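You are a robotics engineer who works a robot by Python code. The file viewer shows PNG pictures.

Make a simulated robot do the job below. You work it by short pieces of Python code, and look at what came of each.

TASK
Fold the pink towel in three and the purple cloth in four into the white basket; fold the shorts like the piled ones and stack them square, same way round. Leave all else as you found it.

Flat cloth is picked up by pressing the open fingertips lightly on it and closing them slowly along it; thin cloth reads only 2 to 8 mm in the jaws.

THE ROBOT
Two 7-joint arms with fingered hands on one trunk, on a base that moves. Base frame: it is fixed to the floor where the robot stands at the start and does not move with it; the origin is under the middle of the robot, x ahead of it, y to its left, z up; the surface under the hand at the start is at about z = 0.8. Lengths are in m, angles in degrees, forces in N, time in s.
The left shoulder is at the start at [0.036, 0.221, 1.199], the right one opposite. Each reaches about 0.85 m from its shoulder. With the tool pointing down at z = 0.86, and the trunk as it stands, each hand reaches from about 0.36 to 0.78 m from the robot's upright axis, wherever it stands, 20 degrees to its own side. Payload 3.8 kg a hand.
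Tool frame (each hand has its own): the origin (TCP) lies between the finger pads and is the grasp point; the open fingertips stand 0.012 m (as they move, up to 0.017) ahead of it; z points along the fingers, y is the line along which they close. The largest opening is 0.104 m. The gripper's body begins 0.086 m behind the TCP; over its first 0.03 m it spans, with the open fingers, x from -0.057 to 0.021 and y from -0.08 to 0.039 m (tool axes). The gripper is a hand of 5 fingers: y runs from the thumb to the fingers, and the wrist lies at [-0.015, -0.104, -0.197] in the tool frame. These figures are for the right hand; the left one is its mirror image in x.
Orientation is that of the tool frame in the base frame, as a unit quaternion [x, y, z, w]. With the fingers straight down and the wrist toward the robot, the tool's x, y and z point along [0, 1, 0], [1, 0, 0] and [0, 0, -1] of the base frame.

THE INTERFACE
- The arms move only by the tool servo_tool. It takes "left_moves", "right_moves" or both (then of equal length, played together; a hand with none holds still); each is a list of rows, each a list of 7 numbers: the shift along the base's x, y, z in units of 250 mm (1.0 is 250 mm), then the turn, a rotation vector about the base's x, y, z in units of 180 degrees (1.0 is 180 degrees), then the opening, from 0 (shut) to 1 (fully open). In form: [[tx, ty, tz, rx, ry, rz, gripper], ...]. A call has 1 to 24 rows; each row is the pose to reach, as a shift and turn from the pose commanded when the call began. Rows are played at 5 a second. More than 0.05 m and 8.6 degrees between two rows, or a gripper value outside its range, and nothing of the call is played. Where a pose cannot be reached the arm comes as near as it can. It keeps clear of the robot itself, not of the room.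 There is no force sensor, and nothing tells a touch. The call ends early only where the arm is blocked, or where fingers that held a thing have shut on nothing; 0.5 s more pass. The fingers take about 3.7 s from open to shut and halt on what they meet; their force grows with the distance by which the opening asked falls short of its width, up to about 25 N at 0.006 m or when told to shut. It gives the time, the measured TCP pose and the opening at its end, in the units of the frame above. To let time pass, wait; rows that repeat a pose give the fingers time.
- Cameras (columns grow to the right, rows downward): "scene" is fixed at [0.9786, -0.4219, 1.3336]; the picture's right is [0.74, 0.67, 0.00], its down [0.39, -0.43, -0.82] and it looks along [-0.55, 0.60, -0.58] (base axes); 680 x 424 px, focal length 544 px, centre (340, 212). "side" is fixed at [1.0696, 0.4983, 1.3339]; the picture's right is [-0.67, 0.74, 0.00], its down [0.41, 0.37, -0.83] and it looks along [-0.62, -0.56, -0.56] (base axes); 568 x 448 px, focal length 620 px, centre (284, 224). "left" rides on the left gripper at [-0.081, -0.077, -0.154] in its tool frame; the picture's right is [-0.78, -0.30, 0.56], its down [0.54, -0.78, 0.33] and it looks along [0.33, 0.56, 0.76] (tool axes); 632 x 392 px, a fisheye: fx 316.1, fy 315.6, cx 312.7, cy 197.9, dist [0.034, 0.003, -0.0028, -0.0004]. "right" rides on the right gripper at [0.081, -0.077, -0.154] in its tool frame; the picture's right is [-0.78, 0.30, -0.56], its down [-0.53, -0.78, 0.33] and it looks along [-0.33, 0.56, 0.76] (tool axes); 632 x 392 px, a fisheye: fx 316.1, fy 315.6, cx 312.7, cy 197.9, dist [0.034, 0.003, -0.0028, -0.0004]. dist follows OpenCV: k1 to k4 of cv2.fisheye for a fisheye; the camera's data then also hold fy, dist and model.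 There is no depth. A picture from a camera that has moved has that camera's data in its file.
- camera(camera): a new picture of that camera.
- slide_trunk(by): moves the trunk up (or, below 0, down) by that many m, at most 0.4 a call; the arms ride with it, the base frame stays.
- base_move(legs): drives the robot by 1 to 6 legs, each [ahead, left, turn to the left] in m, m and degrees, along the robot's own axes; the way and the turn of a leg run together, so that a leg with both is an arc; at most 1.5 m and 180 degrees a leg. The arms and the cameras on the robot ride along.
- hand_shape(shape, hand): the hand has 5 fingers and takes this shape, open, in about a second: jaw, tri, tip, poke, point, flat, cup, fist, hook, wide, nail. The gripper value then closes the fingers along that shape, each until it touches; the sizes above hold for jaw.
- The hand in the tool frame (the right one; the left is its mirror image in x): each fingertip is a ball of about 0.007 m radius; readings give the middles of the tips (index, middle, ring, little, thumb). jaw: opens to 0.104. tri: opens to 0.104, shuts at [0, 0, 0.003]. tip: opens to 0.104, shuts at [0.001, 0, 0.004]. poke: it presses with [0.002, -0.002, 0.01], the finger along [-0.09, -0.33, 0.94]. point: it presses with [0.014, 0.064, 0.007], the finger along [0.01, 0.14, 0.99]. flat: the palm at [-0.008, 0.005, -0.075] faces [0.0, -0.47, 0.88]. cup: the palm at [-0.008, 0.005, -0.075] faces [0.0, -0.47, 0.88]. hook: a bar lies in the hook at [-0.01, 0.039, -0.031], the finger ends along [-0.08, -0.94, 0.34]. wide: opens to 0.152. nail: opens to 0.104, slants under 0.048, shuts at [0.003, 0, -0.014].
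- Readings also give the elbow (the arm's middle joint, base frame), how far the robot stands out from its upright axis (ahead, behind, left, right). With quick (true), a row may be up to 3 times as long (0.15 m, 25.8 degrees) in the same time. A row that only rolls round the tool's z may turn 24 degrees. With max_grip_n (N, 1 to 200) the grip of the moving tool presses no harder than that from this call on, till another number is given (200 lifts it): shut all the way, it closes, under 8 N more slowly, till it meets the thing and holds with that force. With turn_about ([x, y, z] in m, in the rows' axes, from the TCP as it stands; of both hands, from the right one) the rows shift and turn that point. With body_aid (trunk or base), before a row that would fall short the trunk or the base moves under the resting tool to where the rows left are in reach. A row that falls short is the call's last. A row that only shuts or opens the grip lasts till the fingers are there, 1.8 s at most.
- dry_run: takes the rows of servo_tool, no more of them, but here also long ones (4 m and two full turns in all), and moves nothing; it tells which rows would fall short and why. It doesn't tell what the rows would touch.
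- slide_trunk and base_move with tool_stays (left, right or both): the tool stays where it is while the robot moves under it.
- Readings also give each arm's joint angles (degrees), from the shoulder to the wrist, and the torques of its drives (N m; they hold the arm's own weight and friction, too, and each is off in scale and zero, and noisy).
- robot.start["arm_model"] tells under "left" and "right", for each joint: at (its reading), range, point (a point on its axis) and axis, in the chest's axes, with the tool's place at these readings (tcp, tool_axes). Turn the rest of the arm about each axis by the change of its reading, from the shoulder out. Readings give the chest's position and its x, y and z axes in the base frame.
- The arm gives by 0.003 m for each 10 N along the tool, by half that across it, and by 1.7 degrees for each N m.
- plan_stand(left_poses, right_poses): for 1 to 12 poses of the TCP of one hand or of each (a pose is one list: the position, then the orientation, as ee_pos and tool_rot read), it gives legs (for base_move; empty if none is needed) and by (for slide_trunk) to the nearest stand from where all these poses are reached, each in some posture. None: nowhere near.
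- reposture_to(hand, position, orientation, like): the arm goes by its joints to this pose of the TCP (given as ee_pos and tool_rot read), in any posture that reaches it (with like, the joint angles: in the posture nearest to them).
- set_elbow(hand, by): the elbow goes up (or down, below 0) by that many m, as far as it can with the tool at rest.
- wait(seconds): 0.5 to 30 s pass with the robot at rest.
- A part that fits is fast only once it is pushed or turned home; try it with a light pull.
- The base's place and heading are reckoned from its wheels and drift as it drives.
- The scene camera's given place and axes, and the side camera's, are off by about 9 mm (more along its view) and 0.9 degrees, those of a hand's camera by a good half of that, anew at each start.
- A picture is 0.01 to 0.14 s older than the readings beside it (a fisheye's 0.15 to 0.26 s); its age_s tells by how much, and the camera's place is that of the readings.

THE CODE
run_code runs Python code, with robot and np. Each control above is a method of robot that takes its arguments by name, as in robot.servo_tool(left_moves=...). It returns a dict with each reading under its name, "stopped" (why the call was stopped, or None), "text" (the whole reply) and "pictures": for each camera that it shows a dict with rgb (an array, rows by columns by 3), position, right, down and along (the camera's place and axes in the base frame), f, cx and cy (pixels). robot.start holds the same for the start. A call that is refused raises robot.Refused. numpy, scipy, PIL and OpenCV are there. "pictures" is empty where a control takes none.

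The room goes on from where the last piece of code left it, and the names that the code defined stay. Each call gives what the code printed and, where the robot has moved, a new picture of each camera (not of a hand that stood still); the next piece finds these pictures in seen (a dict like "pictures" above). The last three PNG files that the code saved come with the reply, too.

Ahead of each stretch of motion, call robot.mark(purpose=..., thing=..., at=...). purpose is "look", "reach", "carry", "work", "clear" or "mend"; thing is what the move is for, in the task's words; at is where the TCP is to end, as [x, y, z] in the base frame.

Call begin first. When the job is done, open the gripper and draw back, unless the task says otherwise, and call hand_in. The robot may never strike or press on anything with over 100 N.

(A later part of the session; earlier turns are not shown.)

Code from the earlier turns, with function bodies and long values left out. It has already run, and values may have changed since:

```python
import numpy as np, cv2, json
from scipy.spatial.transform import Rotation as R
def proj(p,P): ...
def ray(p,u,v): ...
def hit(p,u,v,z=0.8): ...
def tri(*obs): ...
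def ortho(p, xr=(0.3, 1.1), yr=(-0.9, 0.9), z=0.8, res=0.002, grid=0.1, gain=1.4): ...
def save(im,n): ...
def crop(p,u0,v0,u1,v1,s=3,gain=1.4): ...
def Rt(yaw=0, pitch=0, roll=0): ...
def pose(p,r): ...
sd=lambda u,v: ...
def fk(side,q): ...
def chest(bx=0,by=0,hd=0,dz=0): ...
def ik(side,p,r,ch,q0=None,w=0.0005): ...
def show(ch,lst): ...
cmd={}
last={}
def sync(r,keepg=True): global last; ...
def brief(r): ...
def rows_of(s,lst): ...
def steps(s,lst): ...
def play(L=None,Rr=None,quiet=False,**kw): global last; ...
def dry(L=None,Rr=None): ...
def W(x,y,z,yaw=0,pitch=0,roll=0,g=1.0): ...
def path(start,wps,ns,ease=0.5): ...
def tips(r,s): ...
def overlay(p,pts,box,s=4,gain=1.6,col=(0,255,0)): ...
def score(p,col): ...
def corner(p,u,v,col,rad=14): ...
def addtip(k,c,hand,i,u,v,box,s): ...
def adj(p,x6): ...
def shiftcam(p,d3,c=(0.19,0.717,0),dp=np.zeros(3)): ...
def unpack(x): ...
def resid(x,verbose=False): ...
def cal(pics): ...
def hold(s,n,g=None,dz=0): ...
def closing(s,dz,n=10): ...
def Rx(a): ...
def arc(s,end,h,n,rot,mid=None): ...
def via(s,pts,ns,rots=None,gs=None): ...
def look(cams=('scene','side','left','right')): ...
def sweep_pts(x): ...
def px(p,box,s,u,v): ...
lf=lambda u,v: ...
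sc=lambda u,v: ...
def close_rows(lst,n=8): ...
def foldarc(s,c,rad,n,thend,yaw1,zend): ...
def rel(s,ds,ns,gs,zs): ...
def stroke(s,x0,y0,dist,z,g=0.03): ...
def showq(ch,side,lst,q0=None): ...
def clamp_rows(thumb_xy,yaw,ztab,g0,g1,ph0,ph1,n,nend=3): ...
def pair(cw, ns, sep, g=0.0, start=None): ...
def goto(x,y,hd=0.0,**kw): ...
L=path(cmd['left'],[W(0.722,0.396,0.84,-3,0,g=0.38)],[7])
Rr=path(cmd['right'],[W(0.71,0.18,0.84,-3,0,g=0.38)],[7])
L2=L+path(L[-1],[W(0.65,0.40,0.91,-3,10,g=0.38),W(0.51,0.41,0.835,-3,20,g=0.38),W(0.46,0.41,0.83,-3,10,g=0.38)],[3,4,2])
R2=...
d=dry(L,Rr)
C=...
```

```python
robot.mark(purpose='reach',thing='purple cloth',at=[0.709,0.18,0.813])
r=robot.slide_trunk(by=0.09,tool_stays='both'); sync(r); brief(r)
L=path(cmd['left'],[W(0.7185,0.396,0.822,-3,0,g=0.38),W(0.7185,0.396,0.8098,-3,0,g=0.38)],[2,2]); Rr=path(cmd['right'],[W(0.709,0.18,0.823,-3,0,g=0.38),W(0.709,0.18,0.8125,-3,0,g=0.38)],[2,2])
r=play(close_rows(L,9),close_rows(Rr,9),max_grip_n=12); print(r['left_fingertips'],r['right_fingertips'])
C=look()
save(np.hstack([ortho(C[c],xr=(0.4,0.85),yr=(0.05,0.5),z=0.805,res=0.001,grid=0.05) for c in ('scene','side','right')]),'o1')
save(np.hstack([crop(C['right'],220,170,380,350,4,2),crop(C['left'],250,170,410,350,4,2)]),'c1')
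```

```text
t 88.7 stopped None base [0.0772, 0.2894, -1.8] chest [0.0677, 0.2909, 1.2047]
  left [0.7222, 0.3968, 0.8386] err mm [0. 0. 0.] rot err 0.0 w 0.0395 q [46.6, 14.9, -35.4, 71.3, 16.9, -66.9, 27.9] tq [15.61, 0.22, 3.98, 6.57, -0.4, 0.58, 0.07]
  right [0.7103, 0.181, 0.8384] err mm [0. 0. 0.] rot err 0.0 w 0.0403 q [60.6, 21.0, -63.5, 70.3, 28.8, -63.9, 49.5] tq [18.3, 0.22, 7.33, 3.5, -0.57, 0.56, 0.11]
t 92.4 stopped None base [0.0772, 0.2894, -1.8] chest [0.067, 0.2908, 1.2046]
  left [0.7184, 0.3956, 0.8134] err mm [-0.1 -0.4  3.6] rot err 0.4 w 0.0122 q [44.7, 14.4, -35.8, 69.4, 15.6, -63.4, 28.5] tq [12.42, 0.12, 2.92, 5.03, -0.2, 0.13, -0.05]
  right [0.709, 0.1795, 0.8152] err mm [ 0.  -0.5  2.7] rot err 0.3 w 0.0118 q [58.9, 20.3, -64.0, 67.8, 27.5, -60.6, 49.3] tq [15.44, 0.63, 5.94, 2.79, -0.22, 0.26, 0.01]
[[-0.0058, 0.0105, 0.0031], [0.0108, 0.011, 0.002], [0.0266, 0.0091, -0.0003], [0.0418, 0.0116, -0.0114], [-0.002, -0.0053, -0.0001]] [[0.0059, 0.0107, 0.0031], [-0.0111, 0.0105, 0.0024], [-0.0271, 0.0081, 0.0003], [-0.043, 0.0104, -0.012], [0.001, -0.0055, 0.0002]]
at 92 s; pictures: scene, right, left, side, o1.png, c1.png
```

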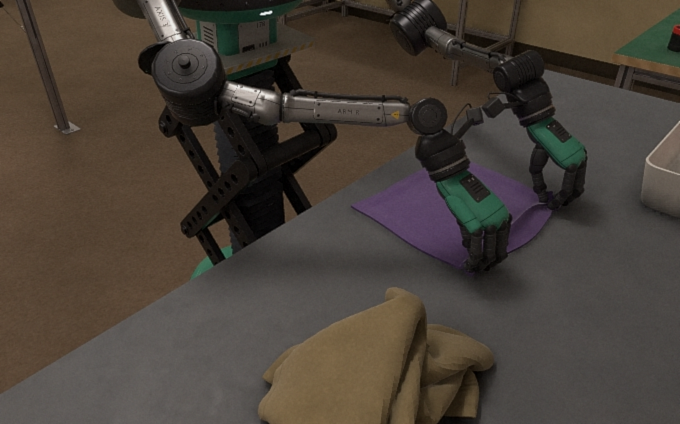

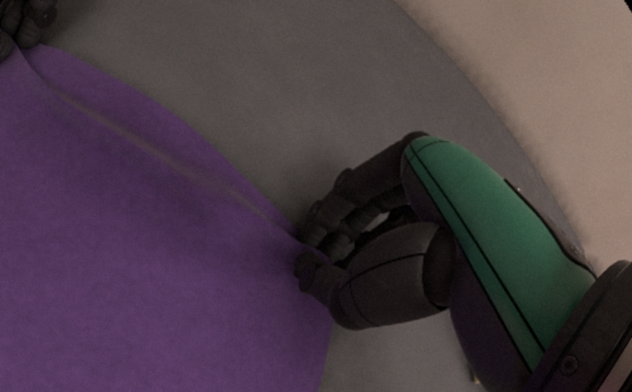

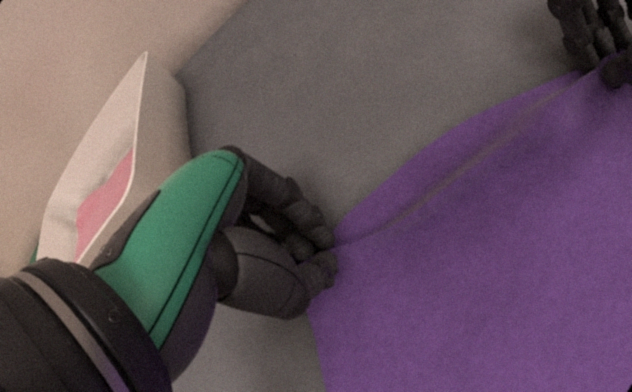

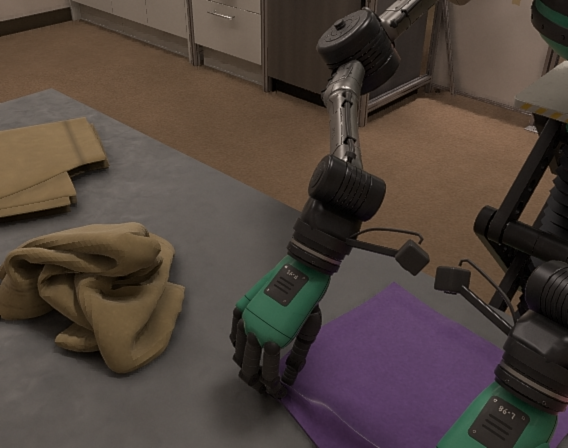

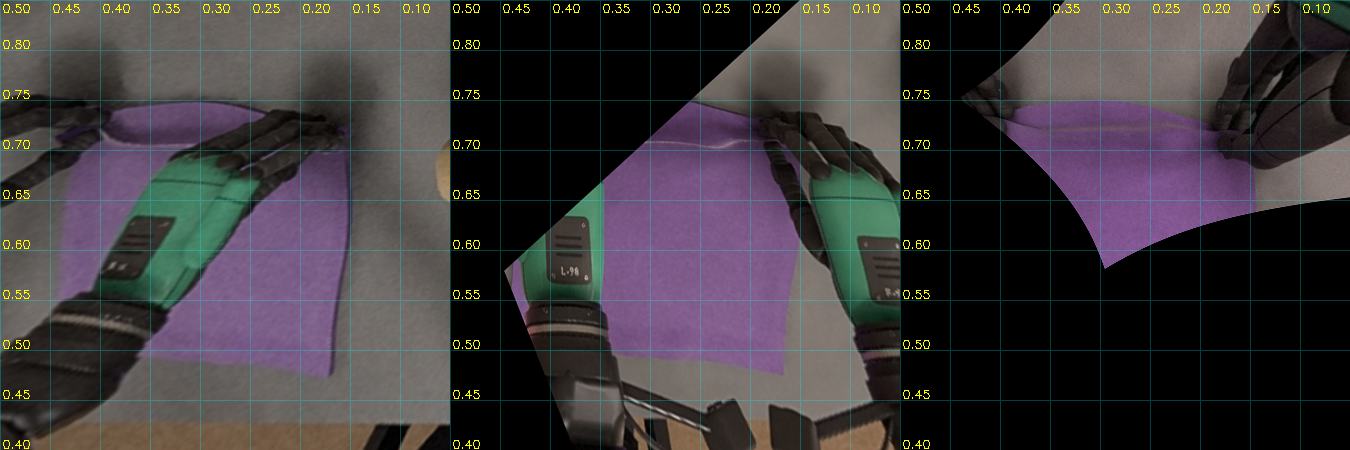

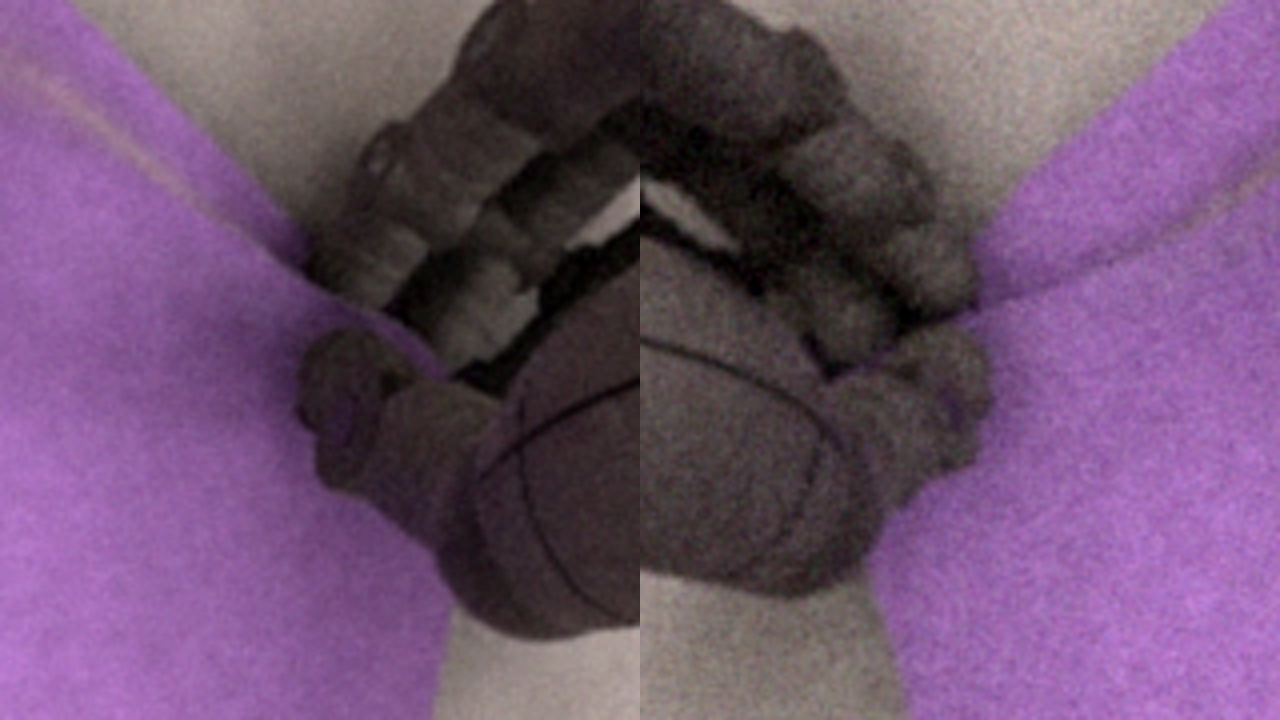

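```python
Rr=path(cmd['right'],[W(0.685,0.181,0.862,-3,2,g=0),W(0.615,0.187,0.90,-3,8,g=0),W(0.562,0.192,0.872,-3,12,g=0),W(0.536,0.195,0.835,-3,12,g=0)],[3,4,3,3])
L=path(cmd['left'],[W(0.696,0.398,0.861,-3,2,g=0),W(0.627,0.404,0.899,-3,8,g=0),W(0.575,0.409,0.871,-3,12,g=0),W(0.549,0.412,0.834,-3,12,g=0)],[3,4,3,3])
d=dry(L+path(L[-1],[W(0.47,0.414,0.826,-3,0,g=0)],[3]),Rr+path(Rr[-1],[W(0.455,0.197,0.826,-3,0,g=0)],[3]))
if 'every row' in d['text']:
    robot.mark(purpose='work',thing='purple cloth',at=[0.536,0.195,0.835]); r=play(L,Rr)
    C=look()
    save(np.hstack([ortho(C[c],xr=(0.4,0.75),yr=(0.1,0.5),z=0.808,res=0.001,grid=0.05) for c in ('scene','side','right')]),'o1')
    save(crop(C['scene'],330,110,560,260,5,1.8),'c1')
```

```text
every row is in reach
left fingertips at the last pose, as now bent (base frame): [[0.48, 0.407, 0.825], [0.481, 0.424, 0.826], [0.48, 0.44, 0.828], [0.483, 0.455, 0.84], [0.465, 0.412, 0.828]]
right fingertips at the last pose, as now bent (base frame): [[0.466, 0.202, 0.825], [0.465, 0.185, 0.825], [0.461, 0.169, 0.828], [0.463, 0.153, 0.84], [0.45, 0.198, 0.828]]
t 95.6 stopped None base [0.0772, 0.2894, -1.8] chest [0.0677, 0.2908, 1.2042]
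  left [0.549, 0.4123, 0.8355] err mm [0.  0.3 1.5] rot err 0.3 w 0.008 q [11.5, 34.5, -34.0, 120.9, -1.5, -67.8, 46.9] tq [7.99, 2.2, 4.17, 6.07, -0.64, 0.51, -0.05]
  right [0.5362, 0.1949, 0.8369] err mm [ 0.2 -0.1  1.9] rot err 0.3 w 0.0076 q [42.2, 41.2, -70.2, 118.4, 1.2, -76.5, 75.5] tq [11.4, 1.49, 7.17, 3.61, -0.95, 0.23, 0.04]
at 96 s; pictures: scene, right, left, side, o1.png, c1.png
```

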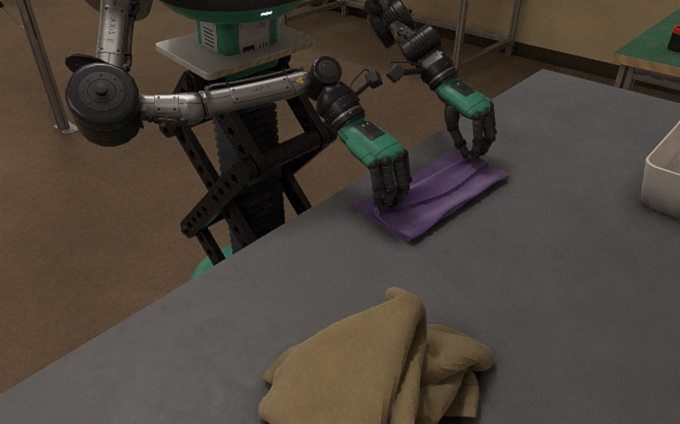

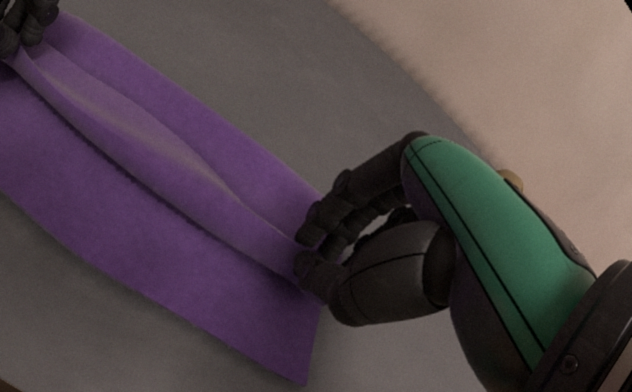

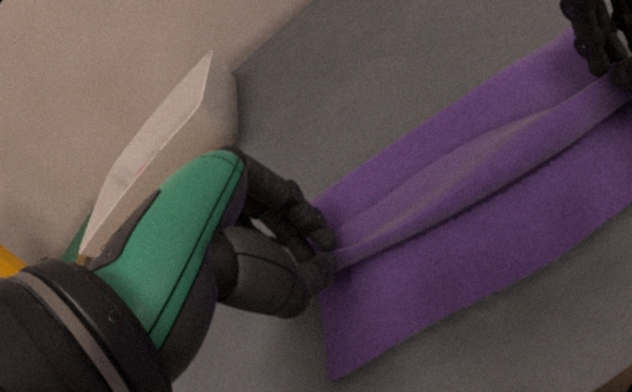

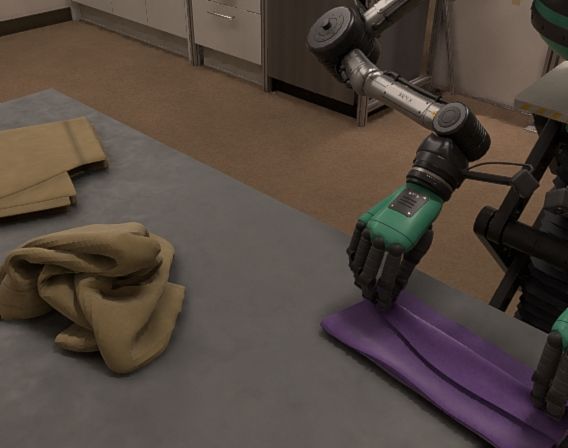

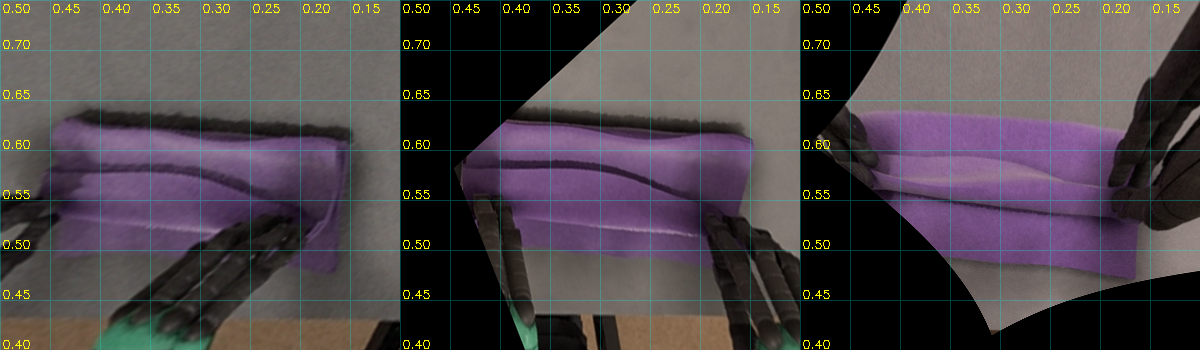

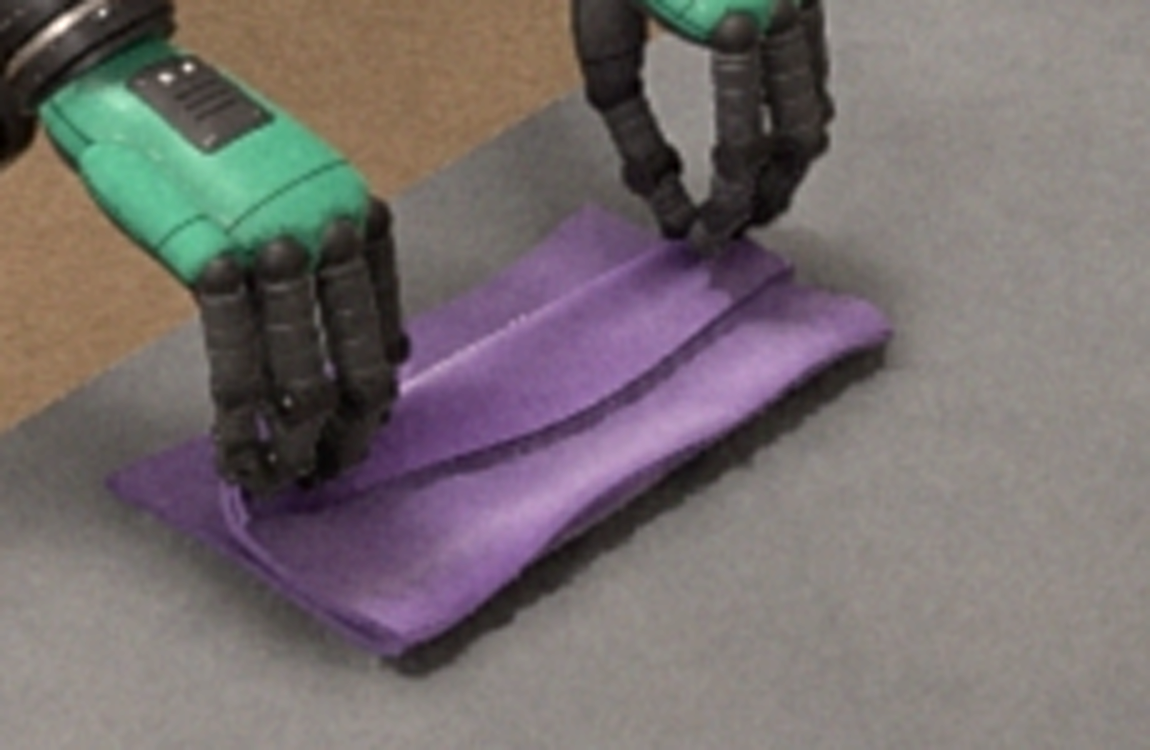

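```python
Rr=path(cmd['right'],[W(0.533,0.196,0.830,0,4,g=0.24),W(0.51,0.202,0.827,4,-2,g=0.24),W(0.462,0.206,0.827,6,-4,g=0.24),W(0.452,0.206,0.855,6,-4,g=0.24)],[4,2,3,2])
L=path(cmd['left'],[W(0.546,0.411,0.828,-6,4,g=0.24),W(0.523,0.406,0.825,-10,-2,g=0.24),W(0.477,0.404,0.825,-12,-4,g=0.24),W(0.467,0.404,0.855,-12,-4,g=0.24)],[4,2,3,2])
d=dry(L,Rr)
if 'every row' in d['text']:
    robot.mark(purpose='work',thing='purple cloth',at=[0.452,0.206,0.855]); r=play(L,Rr)
    C=look()
    save(np.hstack([ortho(C[c],xr=(0.4,0.75),yr=(0.1,0.5),z=0.808,res=0.001,grid=0.05) for c in ('scene','side','right')]),'o1')
    save(crop(C['scene'],330,110,560,260,5,1.8),'c1')
```

```text
every row is in reach
left fingertips at the last pose, as now bent (base frame): [[0.475, 0.396, 0.852], [0.478, 0.413, 0.853], [0.478, 0.429, 0.856], [0.484, 0.444, 0.868], [0.462, 0.404, 0.856]]
right fingertips at the last pose, as now bent (base frame): [[0.462, 0.213, 0.852], [0.463, 0.196, 0.852], [0.461, 0.179, 0.857], [0.465, 0.164, 0.868], [0.447, 0.207, 0.856]]
t 98.3 stopped None base [0.0772, 0.2894, -1.8] chest [0.0677, 0.2908, 1.2042]
  left [0.4664, 0.4047, 0.8567] err mm [-0.6  0.7  1.7] rot err 0.3 w 0.0247 q [12.9, 39.6, -33.3, 131.9, 18.2, -84.1, 39.1] tq [7.52, 2.29, 4.34, 5.55, -0.35, 0.43, -0.03]
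  right [0.452, 0.2054, 0.8567] err mm [ 0.  -0.6  1.7] rot err 0.4 w 0.0262 q [44.1, 45.4, -68.1, 129.8, 22.5, -84.2, 66.1] tq [10.78, 1.1, 6.67, 3.26, -0.6, 0.42, 0.07]
at 98 s; pictures: scene, right, left, side, o1.png, c1.png
```

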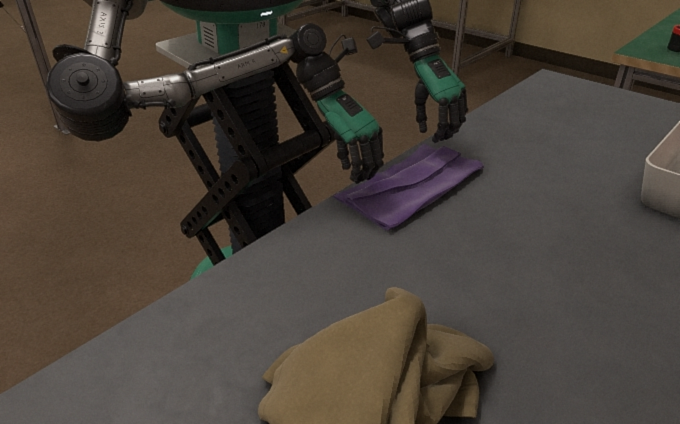

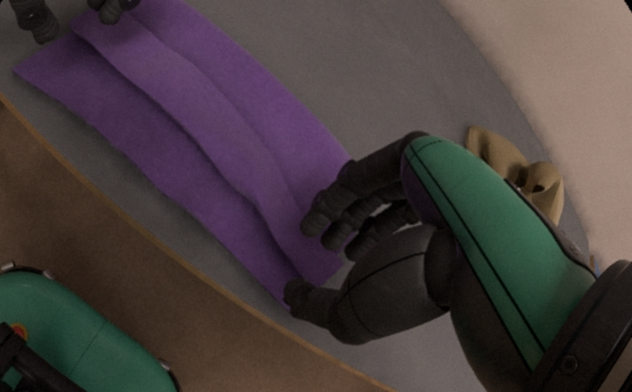

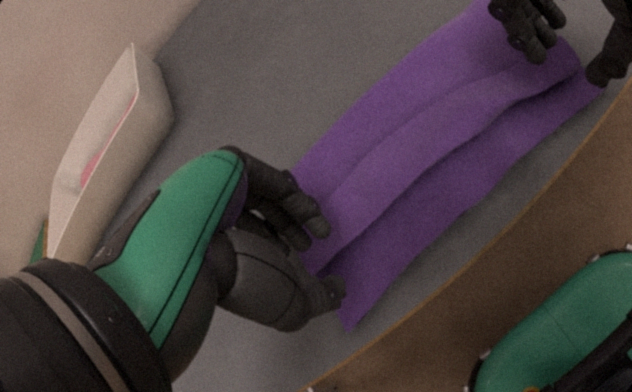

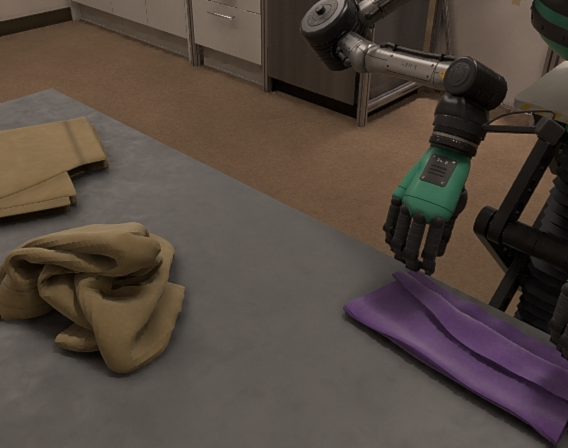

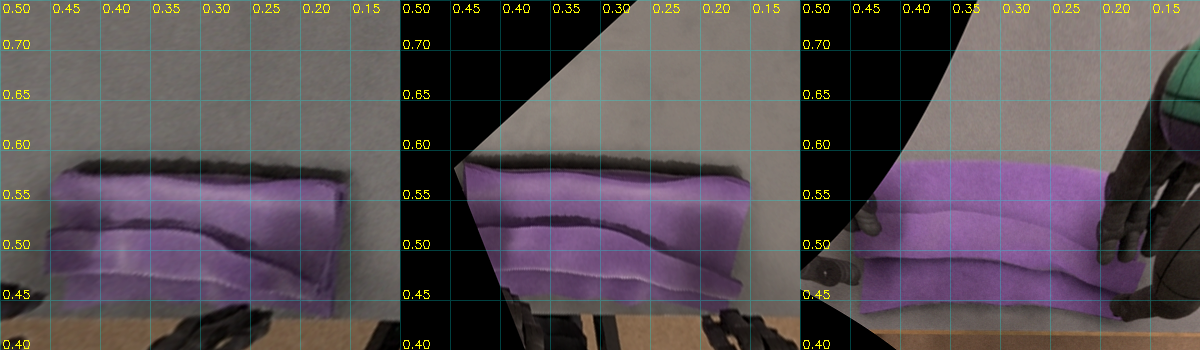

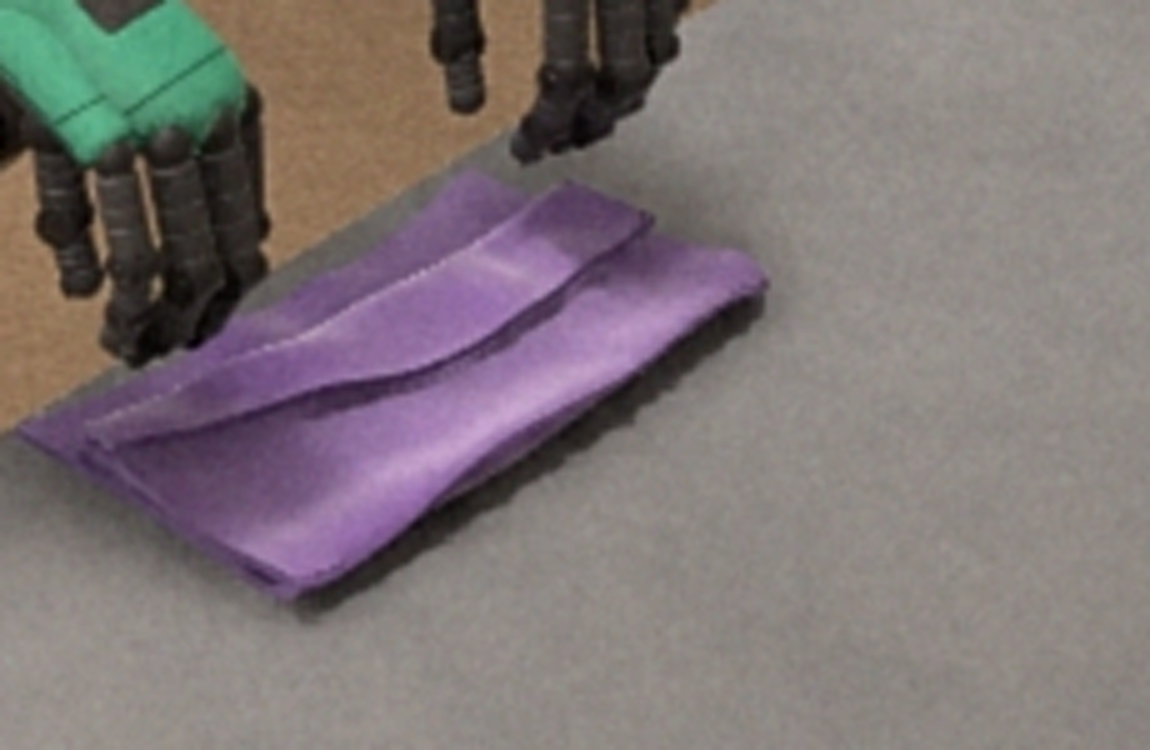

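```python
def spread_rows(pin_xy,yaw,zpin,dth,g0,g1,n,pin='fingers'):
    # the pinning tips stay at pin_xy with their underside at zpin; the other side is dth higher
    out=[]
    for i in range(n+1):
        g=g0+(g1-g0)*i/n; w=0.104*g; d_=w+0.014
        if pin=='fingers':
            r_=Rt(yaw,-np.degrees(np.arcsin(np.clip((dth-0.0015)/d_,-.5,.5)))); f=r_.apply([0,d_/2,0.004])
        else:
            r_=Rt(yaw,np.degrees(np.arcsin(np.clip((dth+0.0015)/d_,-.5,.5)))); f=r_.apply([0,-d_/2,0.0025])
        out.append((np.array([pin_xy[0]-f[0],pin_xy[1]-f[1],zpin+0.007-f[2]]),r_,g))
    return out
Ls=spread_rows((0.562,0.372),-20,0.8045,0.005,0.06,1.0,17); Rs=spread_rows((0.549,0.258),32,0.8065,0.005,0.06,1.0,17)
up=lambda w,dz,dx=0:(w[0]+[dx,0,dz],w[1],w[2])
L=path(cmd['left'],[up(Ls[0],0.035,-0.012),Ls[0]],[5,3])+Ls[1:]; Rr=path(cmd['right'],[up(Rs[0],0.035,-0.012),Rs[0]],[5,3])+Rs[1:]
L+=path(L[-1],[up(L[-1],0.04)],[2]); Rr+=path(Rr[-1],[up(Rr[-1],0.04)],[2])
def campos(s,w): return w[0]+w[1].apply([0.081 if s=='right' else -0.081,-0.077,-0.154])
print(min(np.linalg.norm(campos('left',a)-campos('right',b)) for a,b in zip(L,Rr)), Ls[0][0],Rs[0][0],Ls[-1][0],Rs[-1][0])
d=dry(L,Rr)
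```

```text
0.026332520358240453 [0.5533 0.3752 0.8172] [0.5411 0.2531 0.8192] [0.5067 0.3921 0.8172] [0.4991 0.2268 0.8192]
every row is in reach
left fingertips at the last pose, as now bent (base frame): [[0.523, 0.379, 0.854], [0.528, 0.396, 0.854], [0.535, 0.41, 0.858], [0.542, 0.425, 0.87], [0.488, 0.399, 0.856]]
right fingertips at the last pose, as now bent (base frame): [[0.512, 0.242, 0.857], [0.521, 0.228, 0.857], [0.53, 0.214, 0.861], [0.541, 0.202, 0.873], [0.482, 0.216, 0.859]]
at 98 s; pictures: scene, side
```

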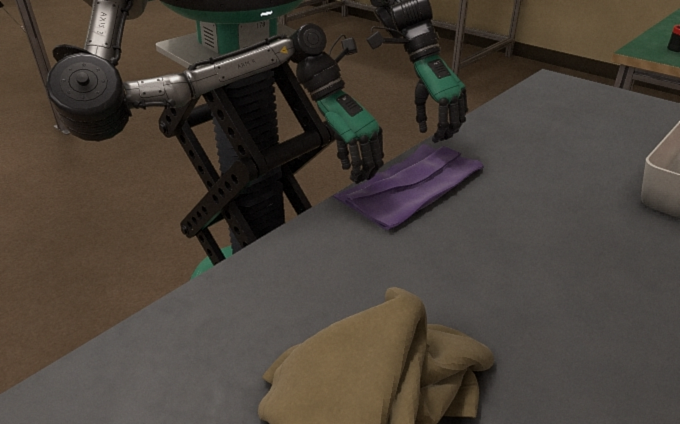

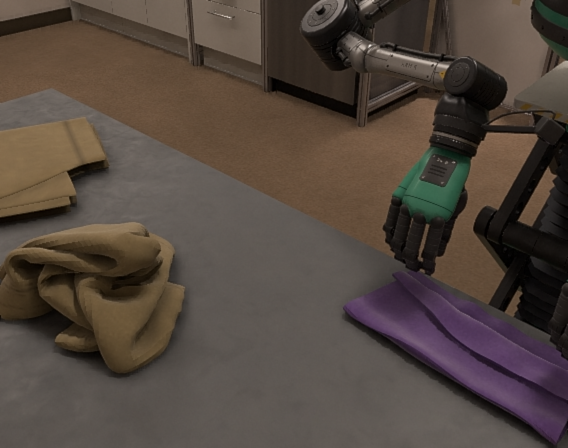

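```python
Ls=spread_rows((0.562,0.376),-24,0.8052,0.005,0.06,1.0,17); Rs=spread_rows((0.546,0.243),36,0.807,0.005,0.06,1.0,17)
L=path(cmd['left'],[up(Ls[0],0.035,-0.012),Ls[0]],[5,3])+Ls[1:]; Rr=path(cmd['right'],[up(Rs[0],0.035,-0.012),Rs[0]],[5,3])+Rs[1:]
L+=path(L[-1],[up(L[-1],0.04)],[2]); Rr+=path(Rr[-1],[up(Rr[-1],0.04)],[2])
cd=[np.linalg.norm(campos('left',a)-campos('right',b)) for a,b in zip(L,Rr)]; print(np.round(cd,3))
d=dry(L,Rr)
if 'every row' in d['text'] and min(cd)>0.052:
    robot.mark(purpose='mend',thing='purple cloth',at=Rs[-1][0].round(3).tolist()); r=play(L,Rr)
    C=look()
    save(np.hstack([ortho(C[c],xr=(0.4,0.75),yr=(0.1,0.5),z=0.808,res=0.001,grid=0.05) for c in ('scene','side','right')]),'o1')
    save(crop(C['scene'],330,110,560,260,5,1.8),'c1')
```

```text
[0.052 0.048 0.047 0.05  0.057 0.057 0.057 0.057 0.065 0.072 0.077 0.081 0.086 0.089 0.093 0.097 0.1   0.103 0.107 0.11  0.113 0.116 0.119 0.122 0.125 0.125
 0.125]
every row is in reach
left fingertips at the last pose, as now bent (base frame): [[0.524, 0.386, 0.855], [0.53, 0.402, 0.855], [0.537, 0.416, 0.859], [0.546, 0.43, 0.871], [0.49, 0.408, 0.857]]
right fingertips at the last pose, as now bent (base frame): [[0.511, 0.224, 0.857], [0.521, 0.211, 0.857], [0.53, 0.198, 0.861], [0.541, 0.186, 0.873], [0.482, 0.196, 0.859]]
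at 98 s; pictures: scene, side
```

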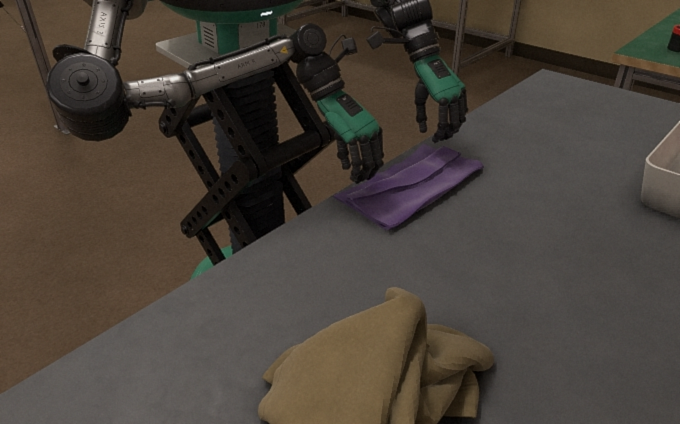

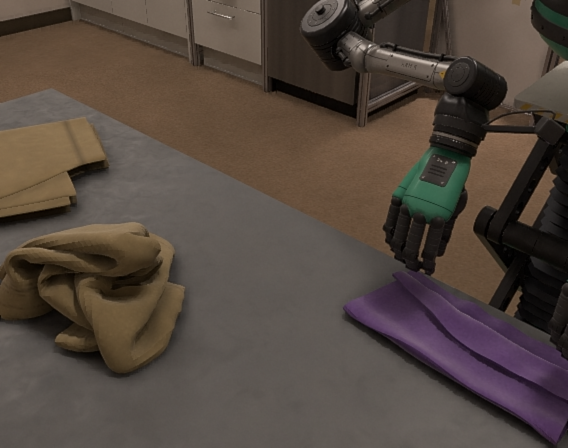

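```python
L=path(cmd['left'],[W(0.505,0.40,0.857,-20,-7,g=0.14),up(Ls[0],0.033,-0.008),Ls[0]],[3,3,3])+Ls[1:]; Rr=path(cmd['right'],[W(0.49,0.212,0.857,25,-7,g=0.14),up(Rs[0],0.033,-0.008),Rs[0]],[3,3,3])+Rs[1:]
L+=path(L[-1],[up(L[-1],0.04)],[2]); Rr+=path(Rr[-1],[up(Rr[-1],0.04)],[2])
cd=[np.linalg.norm(campos('left',a)-campos('right',b)) for a,b in zip(L,Rr)]; print(np.round(cd,3))
d=dry(L,Rr)
if 'every row' in d['text'] and min(cd)>0.052:
    robot.mark(purpose='mend',thing='purple cloth',at=Rs[-1][0].round(3).tolist()); r=play(L[:9],Rr[:9]); r=play(L[9:],Rr[9:])
    C=look()
    save(np.hstack([ortho(C[c],xr=(0.4,0.75),yr=(0.1,0.5),z=0.808,res=0.001,grid=0.05) for c in ('scene','side','right')]),'o1')
    save(crop(C['scene'],330,110,560,260,5,1.8),'c1')
```

```text
[0.069 0.078 0.085 0.076 0.062 0.057 0.057 0.057 0.057 0.065 0.072 0.077 0.081 0.086 0.089 0.093 0.097 0.1   0.103 0.107 0.11  0.113 0.116 0.119 0.122 0.125
 0.125 0.125]
every row is in reach
left fingertips at the last pose, as now bent (base frame): [[0.524, 0.386, 0.855], [0.53, 0.402, 0.855], [0.537, 0.416, 0.859], [0.546, 0.43, 0.871], [0.49, 0.408, 0.857]]
right fingertips at the last pose, as now bent (base frame): [[0.511, 0.224, 0.857], [0.521, 0.211, 0.857], [0.53, 0.198, 0.861], [0.541, 0.186, 0.873], [0.482, 0.196, 0.859]]
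t 100.6 stopped None base [0.0773, 0.2894, -1.8] chest [0.0673, 0.2907, 1.2047]
  left [0.5532, 0.3797, 0.8196] err mm [-0.3 -0.1  1.7] rot err 0.4 w 0.0068 q [29.6, 29.2, -38.2, 104.7, 29.8, -78.9, 19.7] tq [9.7, 2.01, 4.44, 5.65, -0.28, 0.3, 0.03]
  right [0.5384, 0.2367, 0.8219] err mm [-0.1 -0.8  2.2] rot err 0.3 w 0.0087 q [54.5, 34.7, -69.7, 101.0, 46.5, -65.9, 24.3] tq [12.71, 1.23, 7.35, 3.17, -0.27, 0.51, 0.1]
t 105.0 stopped None base [0.0772, 0.2894, -1.8] chest [0.0678, 0.2908, 1.2041]
  left [0.5076, 0.4005, 0.8591] err mm [-0.6  0.6  1.2] rot err 0.2 w 0.1015 q [18.5, 39.7, -32.3, 124.2, 28.2, -75.8, 24.9] tq [8.8, 2.53, 4.61, 5.71, -0.34, 0.57, 0.04]
  right [0.4983, 0.2084, 0.8612] err mm [-0.1 -0.   1.5] rot err 0.3 w 0.1041 q [50.6, 49.4, -67.2, 120.2, 42.5, -61.2, 30.5] tq [11.52, 1.88, 8.24, 2.94, -0.21, 0.81, 0.03]
at 105 s; pictures: scene, right, left, side, o1.png, c1.png
```

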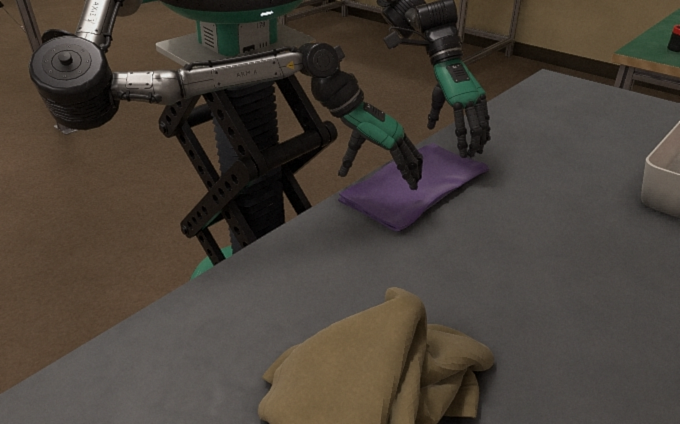

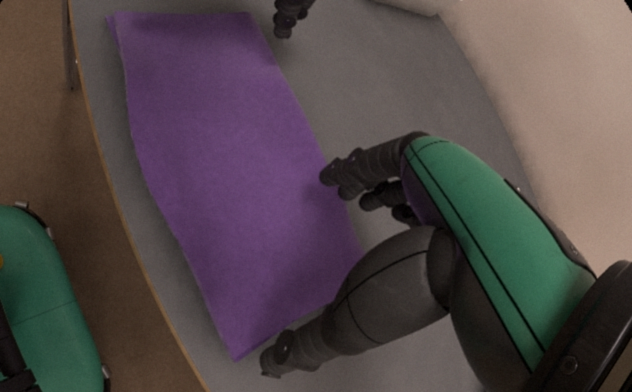

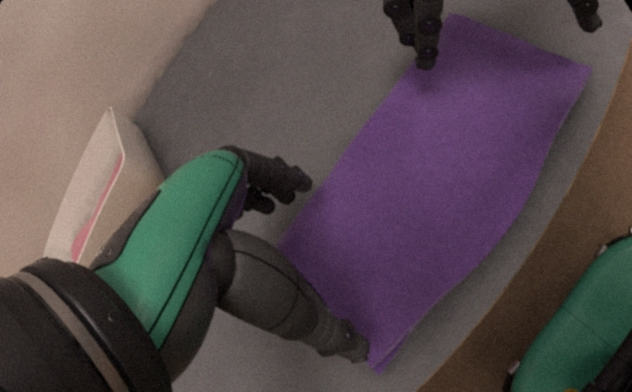

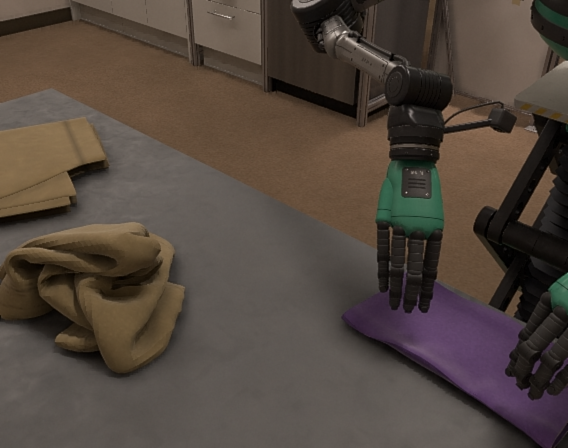

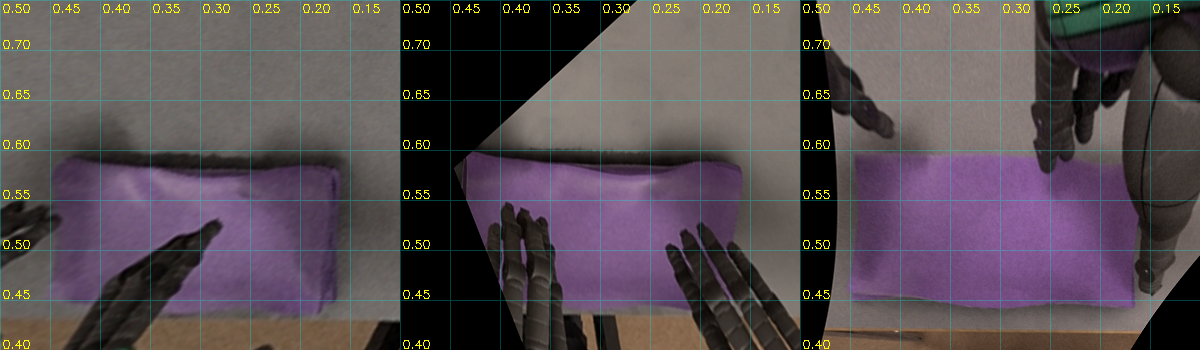

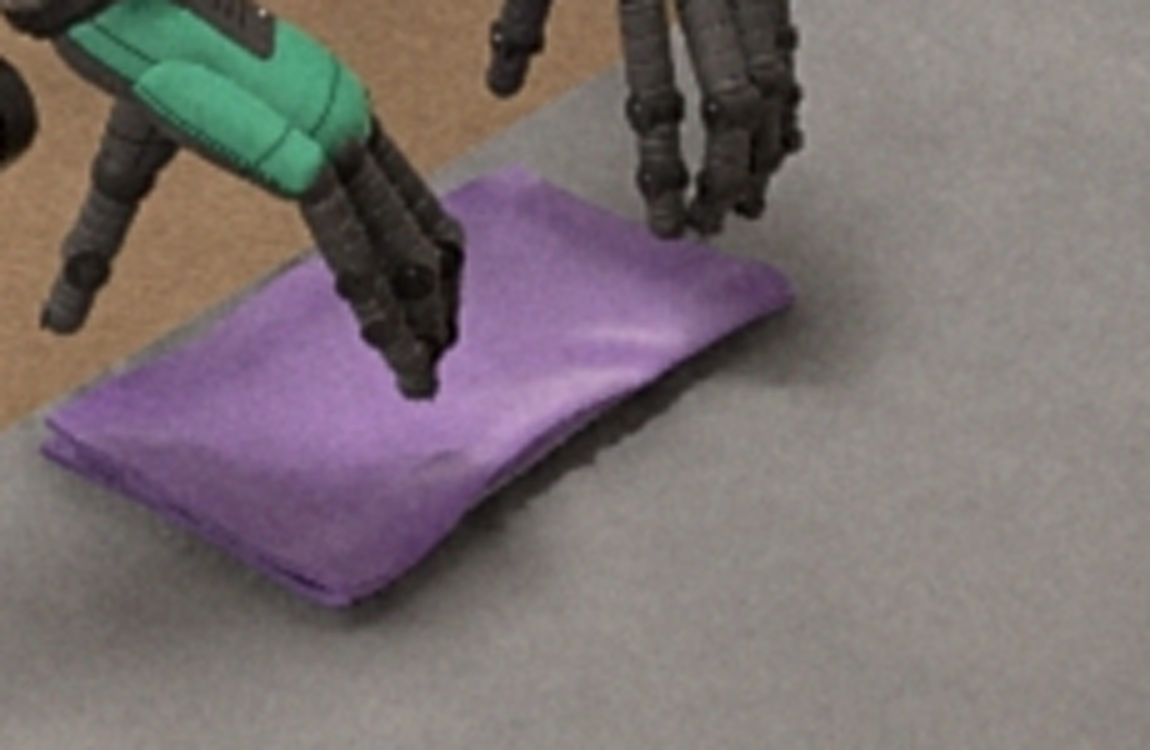

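```python
Rr=path(cmd['right'],[W(0.50,0.10,0.93,25,0,g=0.9),W(0.50,-0.03,0.98,10,0,g=0.7)],[5,8])
L=path(cmd['left'],[W(0.512,0.31,0.865,-58,-3,g=0.7),W(0.503,0.178,0.84,-91,-5,g=0.42)],[6,7])
d=dry(L,Rr)
if 'every row' in d['text']:
    robot.mark(purpose='reach',thing='purple cloth',at=[0.503,0.178,0.84]); r=play(L,Rr)
    C=look()
    save(np.hstack([ortho(C[c],xr=(0.4,0.7),yr=(0.1,0.5),z=0.808,res=0.001,grid=0.05) for c in ('scene','side','left')]),'o1')
    print(tips(r,'left'))
```

```text
every row is in reach
left fingertips at the last pose, as now bent (base frame): [[0.496, 0.119, 0.834], [0.513, 0.119, 0.833], [0.53, 0.118, 0.836], [0.545, 0.119, 0.856], [0.504, 0.237, 0.845]]
right fingertips at the last pose, as now bent (base frame): [[0.557, -0.014, 0.979], [0.56, -0.031, 0.978], [0.564, -0.048, 0.981], [0.56, -0.062, 0.999], [0.442, -0.041, 0.98]]
t 108.1 stopped None base [0.0772, 0.2893, -1.8] chest [0.0678, 0.2905, 1.2042]
  left [0.503, 0.1777, 0.841] err mm [ 0.  -0.3  1. ] rot err 0.3 w 0.0422 q [47.3, 9.1, -55.3, 84.8, 57.8, -76.2, -34.8] tq [12.39, -3.38, 5.13, 6.09, 0.28, 0.63, 0.07]
  right [0.5006, -0.0306, 0.9813] err mm [ 0.6 -0.6  1.3] rot err 0.4 w 0.0745 q [50.8, 91.8, -50.4, 127.7, 69.7, -52.2, 31.2] tq [8.18, 5.88, 8.95, 0.07, -0.35, 0.74, 0.14]
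[[0.4963 0.1509 0.8351]
 [0.5133 0.1493 0.8347]
 [0.5301 0.1475 0.8366]
 [0.5458 0.144  0.8507]
 [0.5035 0.2038 0.8411]]
at 108 s; pictures: scene, right, left, side, o1.png
```

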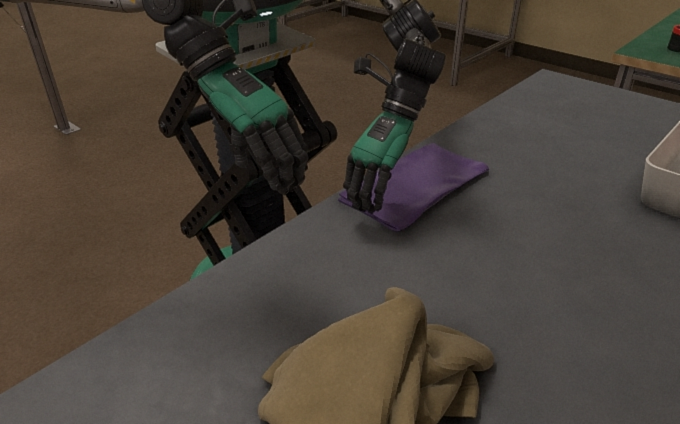

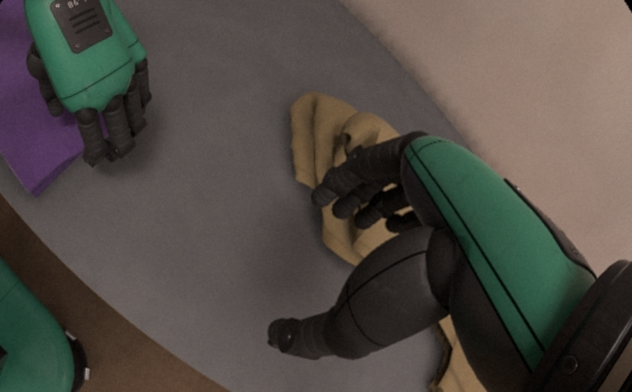

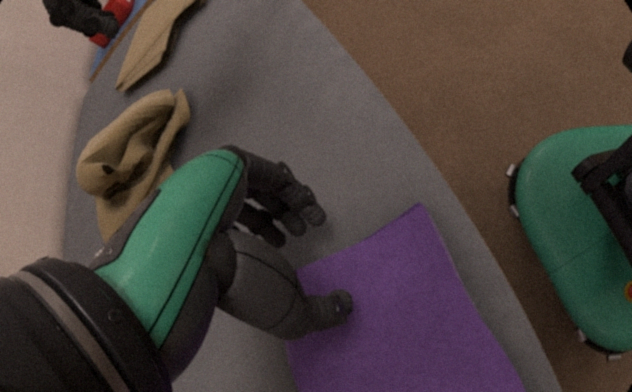

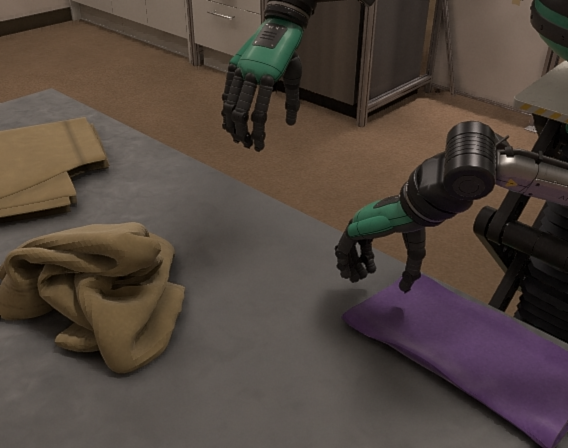

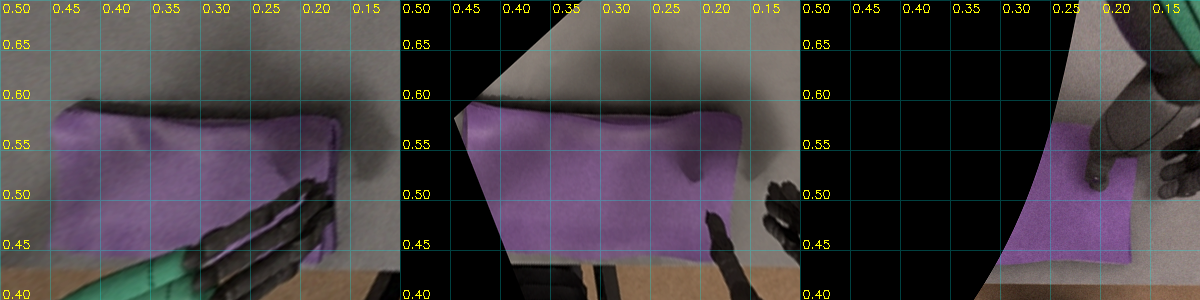

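```python
Lc=clamp_rows((0.503,0.213),-91,0.798,0.43,0.08,4,16,8,nend=2)
L=path(cmd['left'],[Lc[0]],[3])+Lc[1:]
print(np.array([np.r_[a[0],a[2],(a[0]+a[1].apply([0,-0.052*a[2]-0.007,0.0025]))[2]-0.007] for a in L]))
robot.mark(purpose='reach',thing='purple cloth',at=L[-1][0].round(3).tolist()); r=play(L,None,max_grip_n=12); print(r['left_fingertips'])
C=look()
save(np.hstack([crop(C['left'],250,150,470,350,3,2),crop(C['right'],0,20,220,220,3,2)]),'c1')
save(np.hstack([crop(C['side'],320,240,480,380,4,2),crop(C['scene'],320,120,480,260,4,2)]),'c2')
```

```text
[[0.5029 0.1796 0.8316 0.4229 0.8244]
 [0.5026 0.1819 0.8195 0.4271 0.8122]
 [0.5025 0.1835 0.811  0.43   0.8036]
 [0.5025 0.1858 0.8116 0.3862 0.8047]
 [0.5026 0.1881 0.812  0.3425 0.8055]
 [0.5026 0.1903 0.8123 0.2988 0.8061]
 [0.5026 0.1926 0.8125 0.255  0.8065]
 [0.5027 0.1949 0.8125 0.2112 0.8066]
 [0.5027 0.1971 0.8124 0.1675 0.8065]
 [0.5028 0.1994 0.8122 0.1238 0.8062]
 [0.5028 0.2016 0.8119 0.08   0.8056]
 [0.5028 0.2016 0.8119 0.04   0.805 ]
 [0.5028 0.2016 0.8119 0.     0.8044]]
t 111.7 stopped None base [0.0772, 0.2894, -1.8] chest [0.0674, 0.2905, 1.2042]
  left [0.503, 0.2007, 0.8148] err mm [ 0.2 -0.9  2.9] rot err 0.3 w 0.011 q [49.7, 7.7, -59.8, 81.1, 52.9, -81.1, -32.2] tq [11.48, -2.78, 4.1, 4.31, 0.03, 0.04, -0.03]
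  right [0.5003, -0.0303, 0.9814] err mm [ 0.3 -0.3  1.4] rot err 0.5 w 0.0741 q [50.8, 91.8, -50.4, 127.8, 69.6, -52.3, 31.3] tq [7.98, 6.1, 8.6, -0.13, -0.28, 0.81, 0.07]
[[-0.0061, 0.0106, 0.0033], [0.011, 0.0126, 0.0035], [0.0277, 0.0083, -0.0004], [0.0424, 0.0099, -0.0123], [-0.001, -0.0073, 0.0019]]
at 112 s; pictures: scene, left, side, c1.png, c2.png
```

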